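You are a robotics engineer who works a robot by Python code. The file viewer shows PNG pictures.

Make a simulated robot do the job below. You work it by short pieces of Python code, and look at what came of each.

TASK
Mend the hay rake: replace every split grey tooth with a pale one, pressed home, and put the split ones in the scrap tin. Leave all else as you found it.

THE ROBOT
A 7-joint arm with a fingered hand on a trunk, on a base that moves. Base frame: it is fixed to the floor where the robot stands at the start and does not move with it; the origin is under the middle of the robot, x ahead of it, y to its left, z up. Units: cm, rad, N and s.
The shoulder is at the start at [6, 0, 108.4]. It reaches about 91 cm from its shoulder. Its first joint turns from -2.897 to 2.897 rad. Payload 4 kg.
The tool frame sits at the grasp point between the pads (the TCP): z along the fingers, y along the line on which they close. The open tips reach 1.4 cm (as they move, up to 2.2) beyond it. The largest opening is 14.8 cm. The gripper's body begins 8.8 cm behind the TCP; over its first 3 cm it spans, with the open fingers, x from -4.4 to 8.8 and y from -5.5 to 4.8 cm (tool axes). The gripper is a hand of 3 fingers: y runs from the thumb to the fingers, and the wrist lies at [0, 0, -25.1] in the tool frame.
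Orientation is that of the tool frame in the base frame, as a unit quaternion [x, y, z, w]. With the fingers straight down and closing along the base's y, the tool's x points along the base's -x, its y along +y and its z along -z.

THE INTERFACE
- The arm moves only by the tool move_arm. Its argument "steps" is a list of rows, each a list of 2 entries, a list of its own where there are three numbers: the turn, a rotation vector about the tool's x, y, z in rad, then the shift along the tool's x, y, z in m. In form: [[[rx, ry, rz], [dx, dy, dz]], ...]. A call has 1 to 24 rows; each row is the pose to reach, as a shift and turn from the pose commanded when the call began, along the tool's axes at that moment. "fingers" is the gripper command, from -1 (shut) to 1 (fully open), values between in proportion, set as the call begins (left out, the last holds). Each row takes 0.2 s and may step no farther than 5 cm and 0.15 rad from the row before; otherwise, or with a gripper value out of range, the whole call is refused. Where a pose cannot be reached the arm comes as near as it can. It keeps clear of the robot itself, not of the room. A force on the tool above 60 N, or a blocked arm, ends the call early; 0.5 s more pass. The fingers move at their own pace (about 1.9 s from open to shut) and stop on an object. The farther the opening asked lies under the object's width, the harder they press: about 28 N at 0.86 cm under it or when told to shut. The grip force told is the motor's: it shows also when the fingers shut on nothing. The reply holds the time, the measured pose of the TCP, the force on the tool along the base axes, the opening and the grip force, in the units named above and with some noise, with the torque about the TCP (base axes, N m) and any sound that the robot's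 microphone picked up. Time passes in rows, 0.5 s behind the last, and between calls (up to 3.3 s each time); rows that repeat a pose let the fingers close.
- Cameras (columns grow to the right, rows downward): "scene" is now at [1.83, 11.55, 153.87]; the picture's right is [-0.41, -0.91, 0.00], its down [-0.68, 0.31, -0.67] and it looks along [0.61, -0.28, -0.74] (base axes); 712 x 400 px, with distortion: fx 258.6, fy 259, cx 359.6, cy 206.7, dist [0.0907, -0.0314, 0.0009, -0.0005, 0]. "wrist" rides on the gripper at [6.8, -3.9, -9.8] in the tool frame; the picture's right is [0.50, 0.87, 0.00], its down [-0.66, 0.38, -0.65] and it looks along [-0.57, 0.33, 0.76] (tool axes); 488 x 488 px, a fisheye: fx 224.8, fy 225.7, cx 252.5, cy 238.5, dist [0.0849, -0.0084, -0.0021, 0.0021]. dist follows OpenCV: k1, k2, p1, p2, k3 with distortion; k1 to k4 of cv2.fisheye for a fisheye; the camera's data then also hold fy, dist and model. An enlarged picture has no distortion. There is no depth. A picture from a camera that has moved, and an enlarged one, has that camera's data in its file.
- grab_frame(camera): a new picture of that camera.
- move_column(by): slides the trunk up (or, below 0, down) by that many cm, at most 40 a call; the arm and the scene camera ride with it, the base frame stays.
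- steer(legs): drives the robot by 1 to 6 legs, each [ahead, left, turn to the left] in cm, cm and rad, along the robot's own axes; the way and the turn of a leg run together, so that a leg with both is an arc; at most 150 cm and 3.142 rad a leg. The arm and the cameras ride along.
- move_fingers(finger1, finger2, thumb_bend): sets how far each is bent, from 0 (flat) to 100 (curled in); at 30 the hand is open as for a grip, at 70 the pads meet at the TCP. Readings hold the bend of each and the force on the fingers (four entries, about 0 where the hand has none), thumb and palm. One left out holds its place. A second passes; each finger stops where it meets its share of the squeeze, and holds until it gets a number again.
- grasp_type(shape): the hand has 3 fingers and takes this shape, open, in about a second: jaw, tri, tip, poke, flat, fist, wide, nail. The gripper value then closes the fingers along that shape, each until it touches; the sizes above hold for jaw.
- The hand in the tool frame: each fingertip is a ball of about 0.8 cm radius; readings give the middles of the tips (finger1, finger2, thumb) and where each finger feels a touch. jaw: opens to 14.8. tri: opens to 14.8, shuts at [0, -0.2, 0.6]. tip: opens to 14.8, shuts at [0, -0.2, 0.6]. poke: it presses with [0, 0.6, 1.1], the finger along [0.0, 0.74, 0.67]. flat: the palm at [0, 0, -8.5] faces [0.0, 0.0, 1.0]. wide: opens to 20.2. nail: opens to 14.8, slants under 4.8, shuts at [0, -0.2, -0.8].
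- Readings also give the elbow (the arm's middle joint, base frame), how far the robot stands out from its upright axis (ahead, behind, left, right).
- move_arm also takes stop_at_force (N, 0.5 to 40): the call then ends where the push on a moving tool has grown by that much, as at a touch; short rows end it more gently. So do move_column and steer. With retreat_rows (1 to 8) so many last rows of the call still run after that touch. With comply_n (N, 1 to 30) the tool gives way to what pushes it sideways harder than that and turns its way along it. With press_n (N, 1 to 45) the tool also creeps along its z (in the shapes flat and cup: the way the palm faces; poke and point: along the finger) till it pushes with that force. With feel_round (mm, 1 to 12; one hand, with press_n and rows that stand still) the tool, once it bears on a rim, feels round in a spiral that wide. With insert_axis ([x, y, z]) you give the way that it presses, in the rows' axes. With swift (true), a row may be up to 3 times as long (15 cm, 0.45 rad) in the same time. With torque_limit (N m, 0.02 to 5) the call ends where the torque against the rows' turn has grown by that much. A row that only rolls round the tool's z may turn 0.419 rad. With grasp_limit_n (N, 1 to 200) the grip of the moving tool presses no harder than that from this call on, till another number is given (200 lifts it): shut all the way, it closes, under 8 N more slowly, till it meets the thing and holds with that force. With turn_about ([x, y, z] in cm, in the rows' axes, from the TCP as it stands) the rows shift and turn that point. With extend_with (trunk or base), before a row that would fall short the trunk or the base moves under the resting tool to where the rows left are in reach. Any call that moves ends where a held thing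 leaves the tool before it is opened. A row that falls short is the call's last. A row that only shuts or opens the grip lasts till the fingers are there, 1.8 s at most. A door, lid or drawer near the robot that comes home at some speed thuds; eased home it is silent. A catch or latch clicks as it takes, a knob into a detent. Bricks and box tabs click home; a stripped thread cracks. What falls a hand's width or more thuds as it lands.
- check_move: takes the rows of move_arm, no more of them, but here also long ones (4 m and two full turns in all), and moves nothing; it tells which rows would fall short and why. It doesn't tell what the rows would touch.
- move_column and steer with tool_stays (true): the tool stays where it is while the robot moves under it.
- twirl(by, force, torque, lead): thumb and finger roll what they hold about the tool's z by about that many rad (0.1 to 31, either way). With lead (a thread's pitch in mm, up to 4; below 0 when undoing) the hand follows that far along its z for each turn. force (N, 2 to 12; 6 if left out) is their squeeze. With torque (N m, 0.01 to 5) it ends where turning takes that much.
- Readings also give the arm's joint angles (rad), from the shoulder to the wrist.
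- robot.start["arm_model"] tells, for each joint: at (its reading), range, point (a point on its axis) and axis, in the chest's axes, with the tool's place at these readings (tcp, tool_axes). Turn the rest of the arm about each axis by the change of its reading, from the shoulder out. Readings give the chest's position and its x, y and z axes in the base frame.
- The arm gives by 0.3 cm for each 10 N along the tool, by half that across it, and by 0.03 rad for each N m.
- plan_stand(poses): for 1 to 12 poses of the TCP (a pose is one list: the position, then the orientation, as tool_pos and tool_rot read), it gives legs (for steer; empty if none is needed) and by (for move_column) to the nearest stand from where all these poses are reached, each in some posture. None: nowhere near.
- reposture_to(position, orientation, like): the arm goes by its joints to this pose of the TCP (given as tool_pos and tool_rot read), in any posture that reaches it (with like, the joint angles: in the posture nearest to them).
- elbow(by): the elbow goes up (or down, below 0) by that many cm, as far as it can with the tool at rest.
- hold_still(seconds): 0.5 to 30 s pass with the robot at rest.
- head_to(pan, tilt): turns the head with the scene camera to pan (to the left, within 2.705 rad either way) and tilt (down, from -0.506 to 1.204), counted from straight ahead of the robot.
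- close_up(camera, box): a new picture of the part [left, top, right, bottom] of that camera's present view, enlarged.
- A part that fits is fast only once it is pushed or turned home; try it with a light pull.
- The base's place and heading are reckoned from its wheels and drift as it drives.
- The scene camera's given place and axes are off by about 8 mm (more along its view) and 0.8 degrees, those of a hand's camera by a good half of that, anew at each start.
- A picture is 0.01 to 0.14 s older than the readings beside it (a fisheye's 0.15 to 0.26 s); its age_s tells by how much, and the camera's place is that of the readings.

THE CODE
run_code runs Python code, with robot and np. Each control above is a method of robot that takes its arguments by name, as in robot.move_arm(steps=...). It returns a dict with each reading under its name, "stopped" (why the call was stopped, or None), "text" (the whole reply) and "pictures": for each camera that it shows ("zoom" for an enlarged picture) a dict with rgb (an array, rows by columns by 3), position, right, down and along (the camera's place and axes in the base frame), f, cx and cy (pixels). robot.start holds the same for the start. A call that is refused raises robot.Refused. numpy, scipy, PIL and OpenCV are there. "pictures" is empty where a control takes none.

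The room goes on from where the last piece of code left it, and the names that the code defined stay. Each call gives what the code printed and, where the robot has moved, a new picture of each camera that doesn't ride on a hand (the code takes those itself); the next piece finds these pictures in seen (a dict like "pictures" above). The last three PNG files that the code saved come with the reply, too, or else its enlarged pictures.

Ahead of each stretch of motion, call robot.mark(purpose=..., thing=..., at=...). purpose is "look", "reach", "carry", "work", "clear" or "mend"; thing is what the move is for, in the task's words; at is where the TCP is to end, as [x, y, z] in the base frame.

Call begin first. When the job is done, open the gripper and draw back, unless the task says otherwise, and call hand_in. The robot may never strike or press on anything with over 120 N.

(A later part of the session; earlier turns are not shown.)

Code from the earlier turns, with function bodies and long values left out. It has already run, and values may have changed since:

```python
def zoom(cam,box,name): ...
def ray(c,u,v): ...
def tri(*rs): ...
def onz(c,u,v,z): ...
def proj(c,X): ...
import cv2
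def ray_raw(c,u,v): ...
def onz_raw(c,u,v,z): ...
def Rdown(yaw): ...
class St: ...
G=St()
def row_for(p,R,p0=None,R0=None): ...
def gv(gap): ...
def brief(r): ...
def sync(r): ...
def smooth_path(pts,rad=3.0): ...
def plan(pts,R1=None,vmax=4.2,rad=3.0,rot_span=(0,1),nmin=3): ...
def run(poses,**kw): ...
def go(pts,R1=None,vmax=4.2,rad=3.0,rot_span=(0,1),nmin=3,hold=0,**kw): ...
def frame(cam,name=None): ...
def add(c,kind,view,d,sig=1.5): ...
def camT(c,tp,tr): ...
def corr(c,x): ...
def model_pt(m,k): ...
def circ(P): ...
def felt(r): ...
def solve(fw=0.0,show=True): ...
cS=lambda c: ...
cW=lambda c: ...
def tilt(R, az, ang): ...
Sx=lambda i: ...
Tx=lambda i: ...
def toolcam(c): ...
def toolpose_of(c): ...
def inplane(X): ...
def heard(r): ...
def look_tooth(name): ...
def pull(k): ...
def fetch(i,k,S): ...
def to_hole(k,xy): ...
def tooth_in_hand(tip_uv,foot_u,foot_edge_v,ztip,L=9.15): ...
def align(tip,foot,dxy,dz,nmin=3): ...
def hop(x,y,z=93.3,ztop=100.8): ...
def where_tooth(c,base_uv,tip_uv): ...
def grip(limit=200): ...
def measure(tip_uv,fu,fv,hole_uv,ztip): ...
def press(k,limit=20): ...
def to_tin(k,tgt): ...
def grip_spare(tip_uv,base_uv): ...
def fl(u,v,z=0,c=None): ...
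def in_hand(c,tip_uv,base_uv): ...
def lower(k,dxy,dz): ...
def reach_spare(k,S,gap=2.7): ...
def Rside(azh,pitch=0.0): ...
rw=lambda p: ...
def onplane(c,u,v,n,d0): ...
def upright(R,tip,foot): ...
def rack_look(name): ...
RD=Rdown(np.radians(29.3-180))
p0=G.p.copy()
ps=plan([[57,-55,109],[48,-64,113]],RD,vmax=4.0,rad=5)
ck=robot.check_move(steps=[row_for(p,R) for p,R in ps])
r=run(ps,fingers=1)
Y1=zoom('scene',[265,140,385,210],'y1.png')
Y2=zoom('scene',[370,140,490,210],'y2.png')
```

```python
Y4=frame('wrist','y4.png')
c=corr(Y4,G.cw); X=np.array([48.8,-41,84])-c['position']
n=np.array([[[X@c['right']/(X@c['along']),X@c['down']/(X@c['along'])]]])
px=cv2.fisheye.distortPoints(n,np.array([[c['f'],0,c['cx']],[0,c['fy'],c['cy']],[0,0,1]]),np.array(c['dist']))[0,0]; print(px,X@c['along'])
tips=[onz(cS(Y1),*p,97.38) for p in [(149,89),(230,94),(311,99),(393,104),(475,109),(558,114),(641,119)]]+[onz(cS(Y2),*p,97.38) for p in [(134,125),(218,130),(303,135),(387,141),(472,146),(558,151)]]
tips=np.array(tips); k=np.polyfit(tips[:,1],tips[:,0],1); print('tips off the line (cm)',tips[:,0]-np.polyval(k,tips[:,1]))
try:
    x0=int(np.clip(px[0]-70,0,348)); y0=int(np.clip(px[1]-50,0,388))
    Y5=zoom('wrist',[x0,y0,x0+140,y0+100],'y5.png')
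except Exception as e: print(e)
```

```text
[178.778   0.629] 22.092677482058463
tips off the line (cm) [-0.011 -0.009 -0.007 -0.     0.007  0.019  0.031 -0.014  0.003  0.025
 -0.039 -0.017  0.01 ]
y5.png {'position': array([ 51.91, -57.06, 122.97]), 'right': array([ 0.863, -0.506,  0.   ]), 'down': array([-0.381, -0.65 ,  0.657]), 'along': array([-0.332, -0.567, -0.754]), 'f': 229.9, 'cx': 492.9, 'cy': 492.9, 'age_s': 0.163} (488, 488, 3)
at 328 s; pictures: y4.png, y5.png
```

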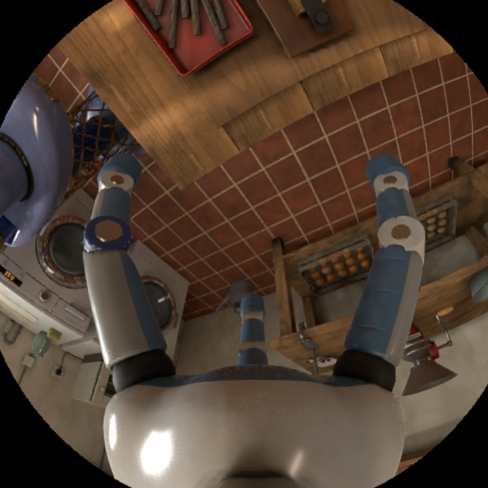

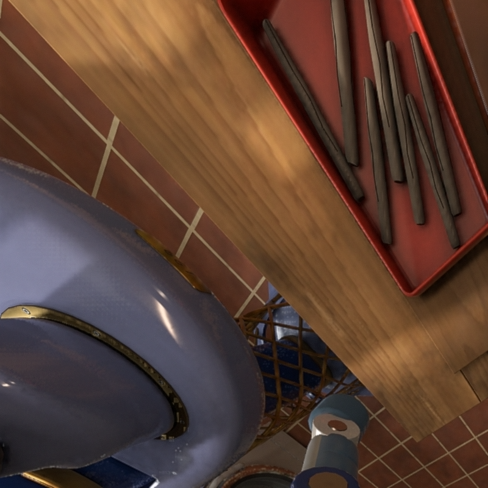

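Request:
hand_in()

```text
Handed in.
```

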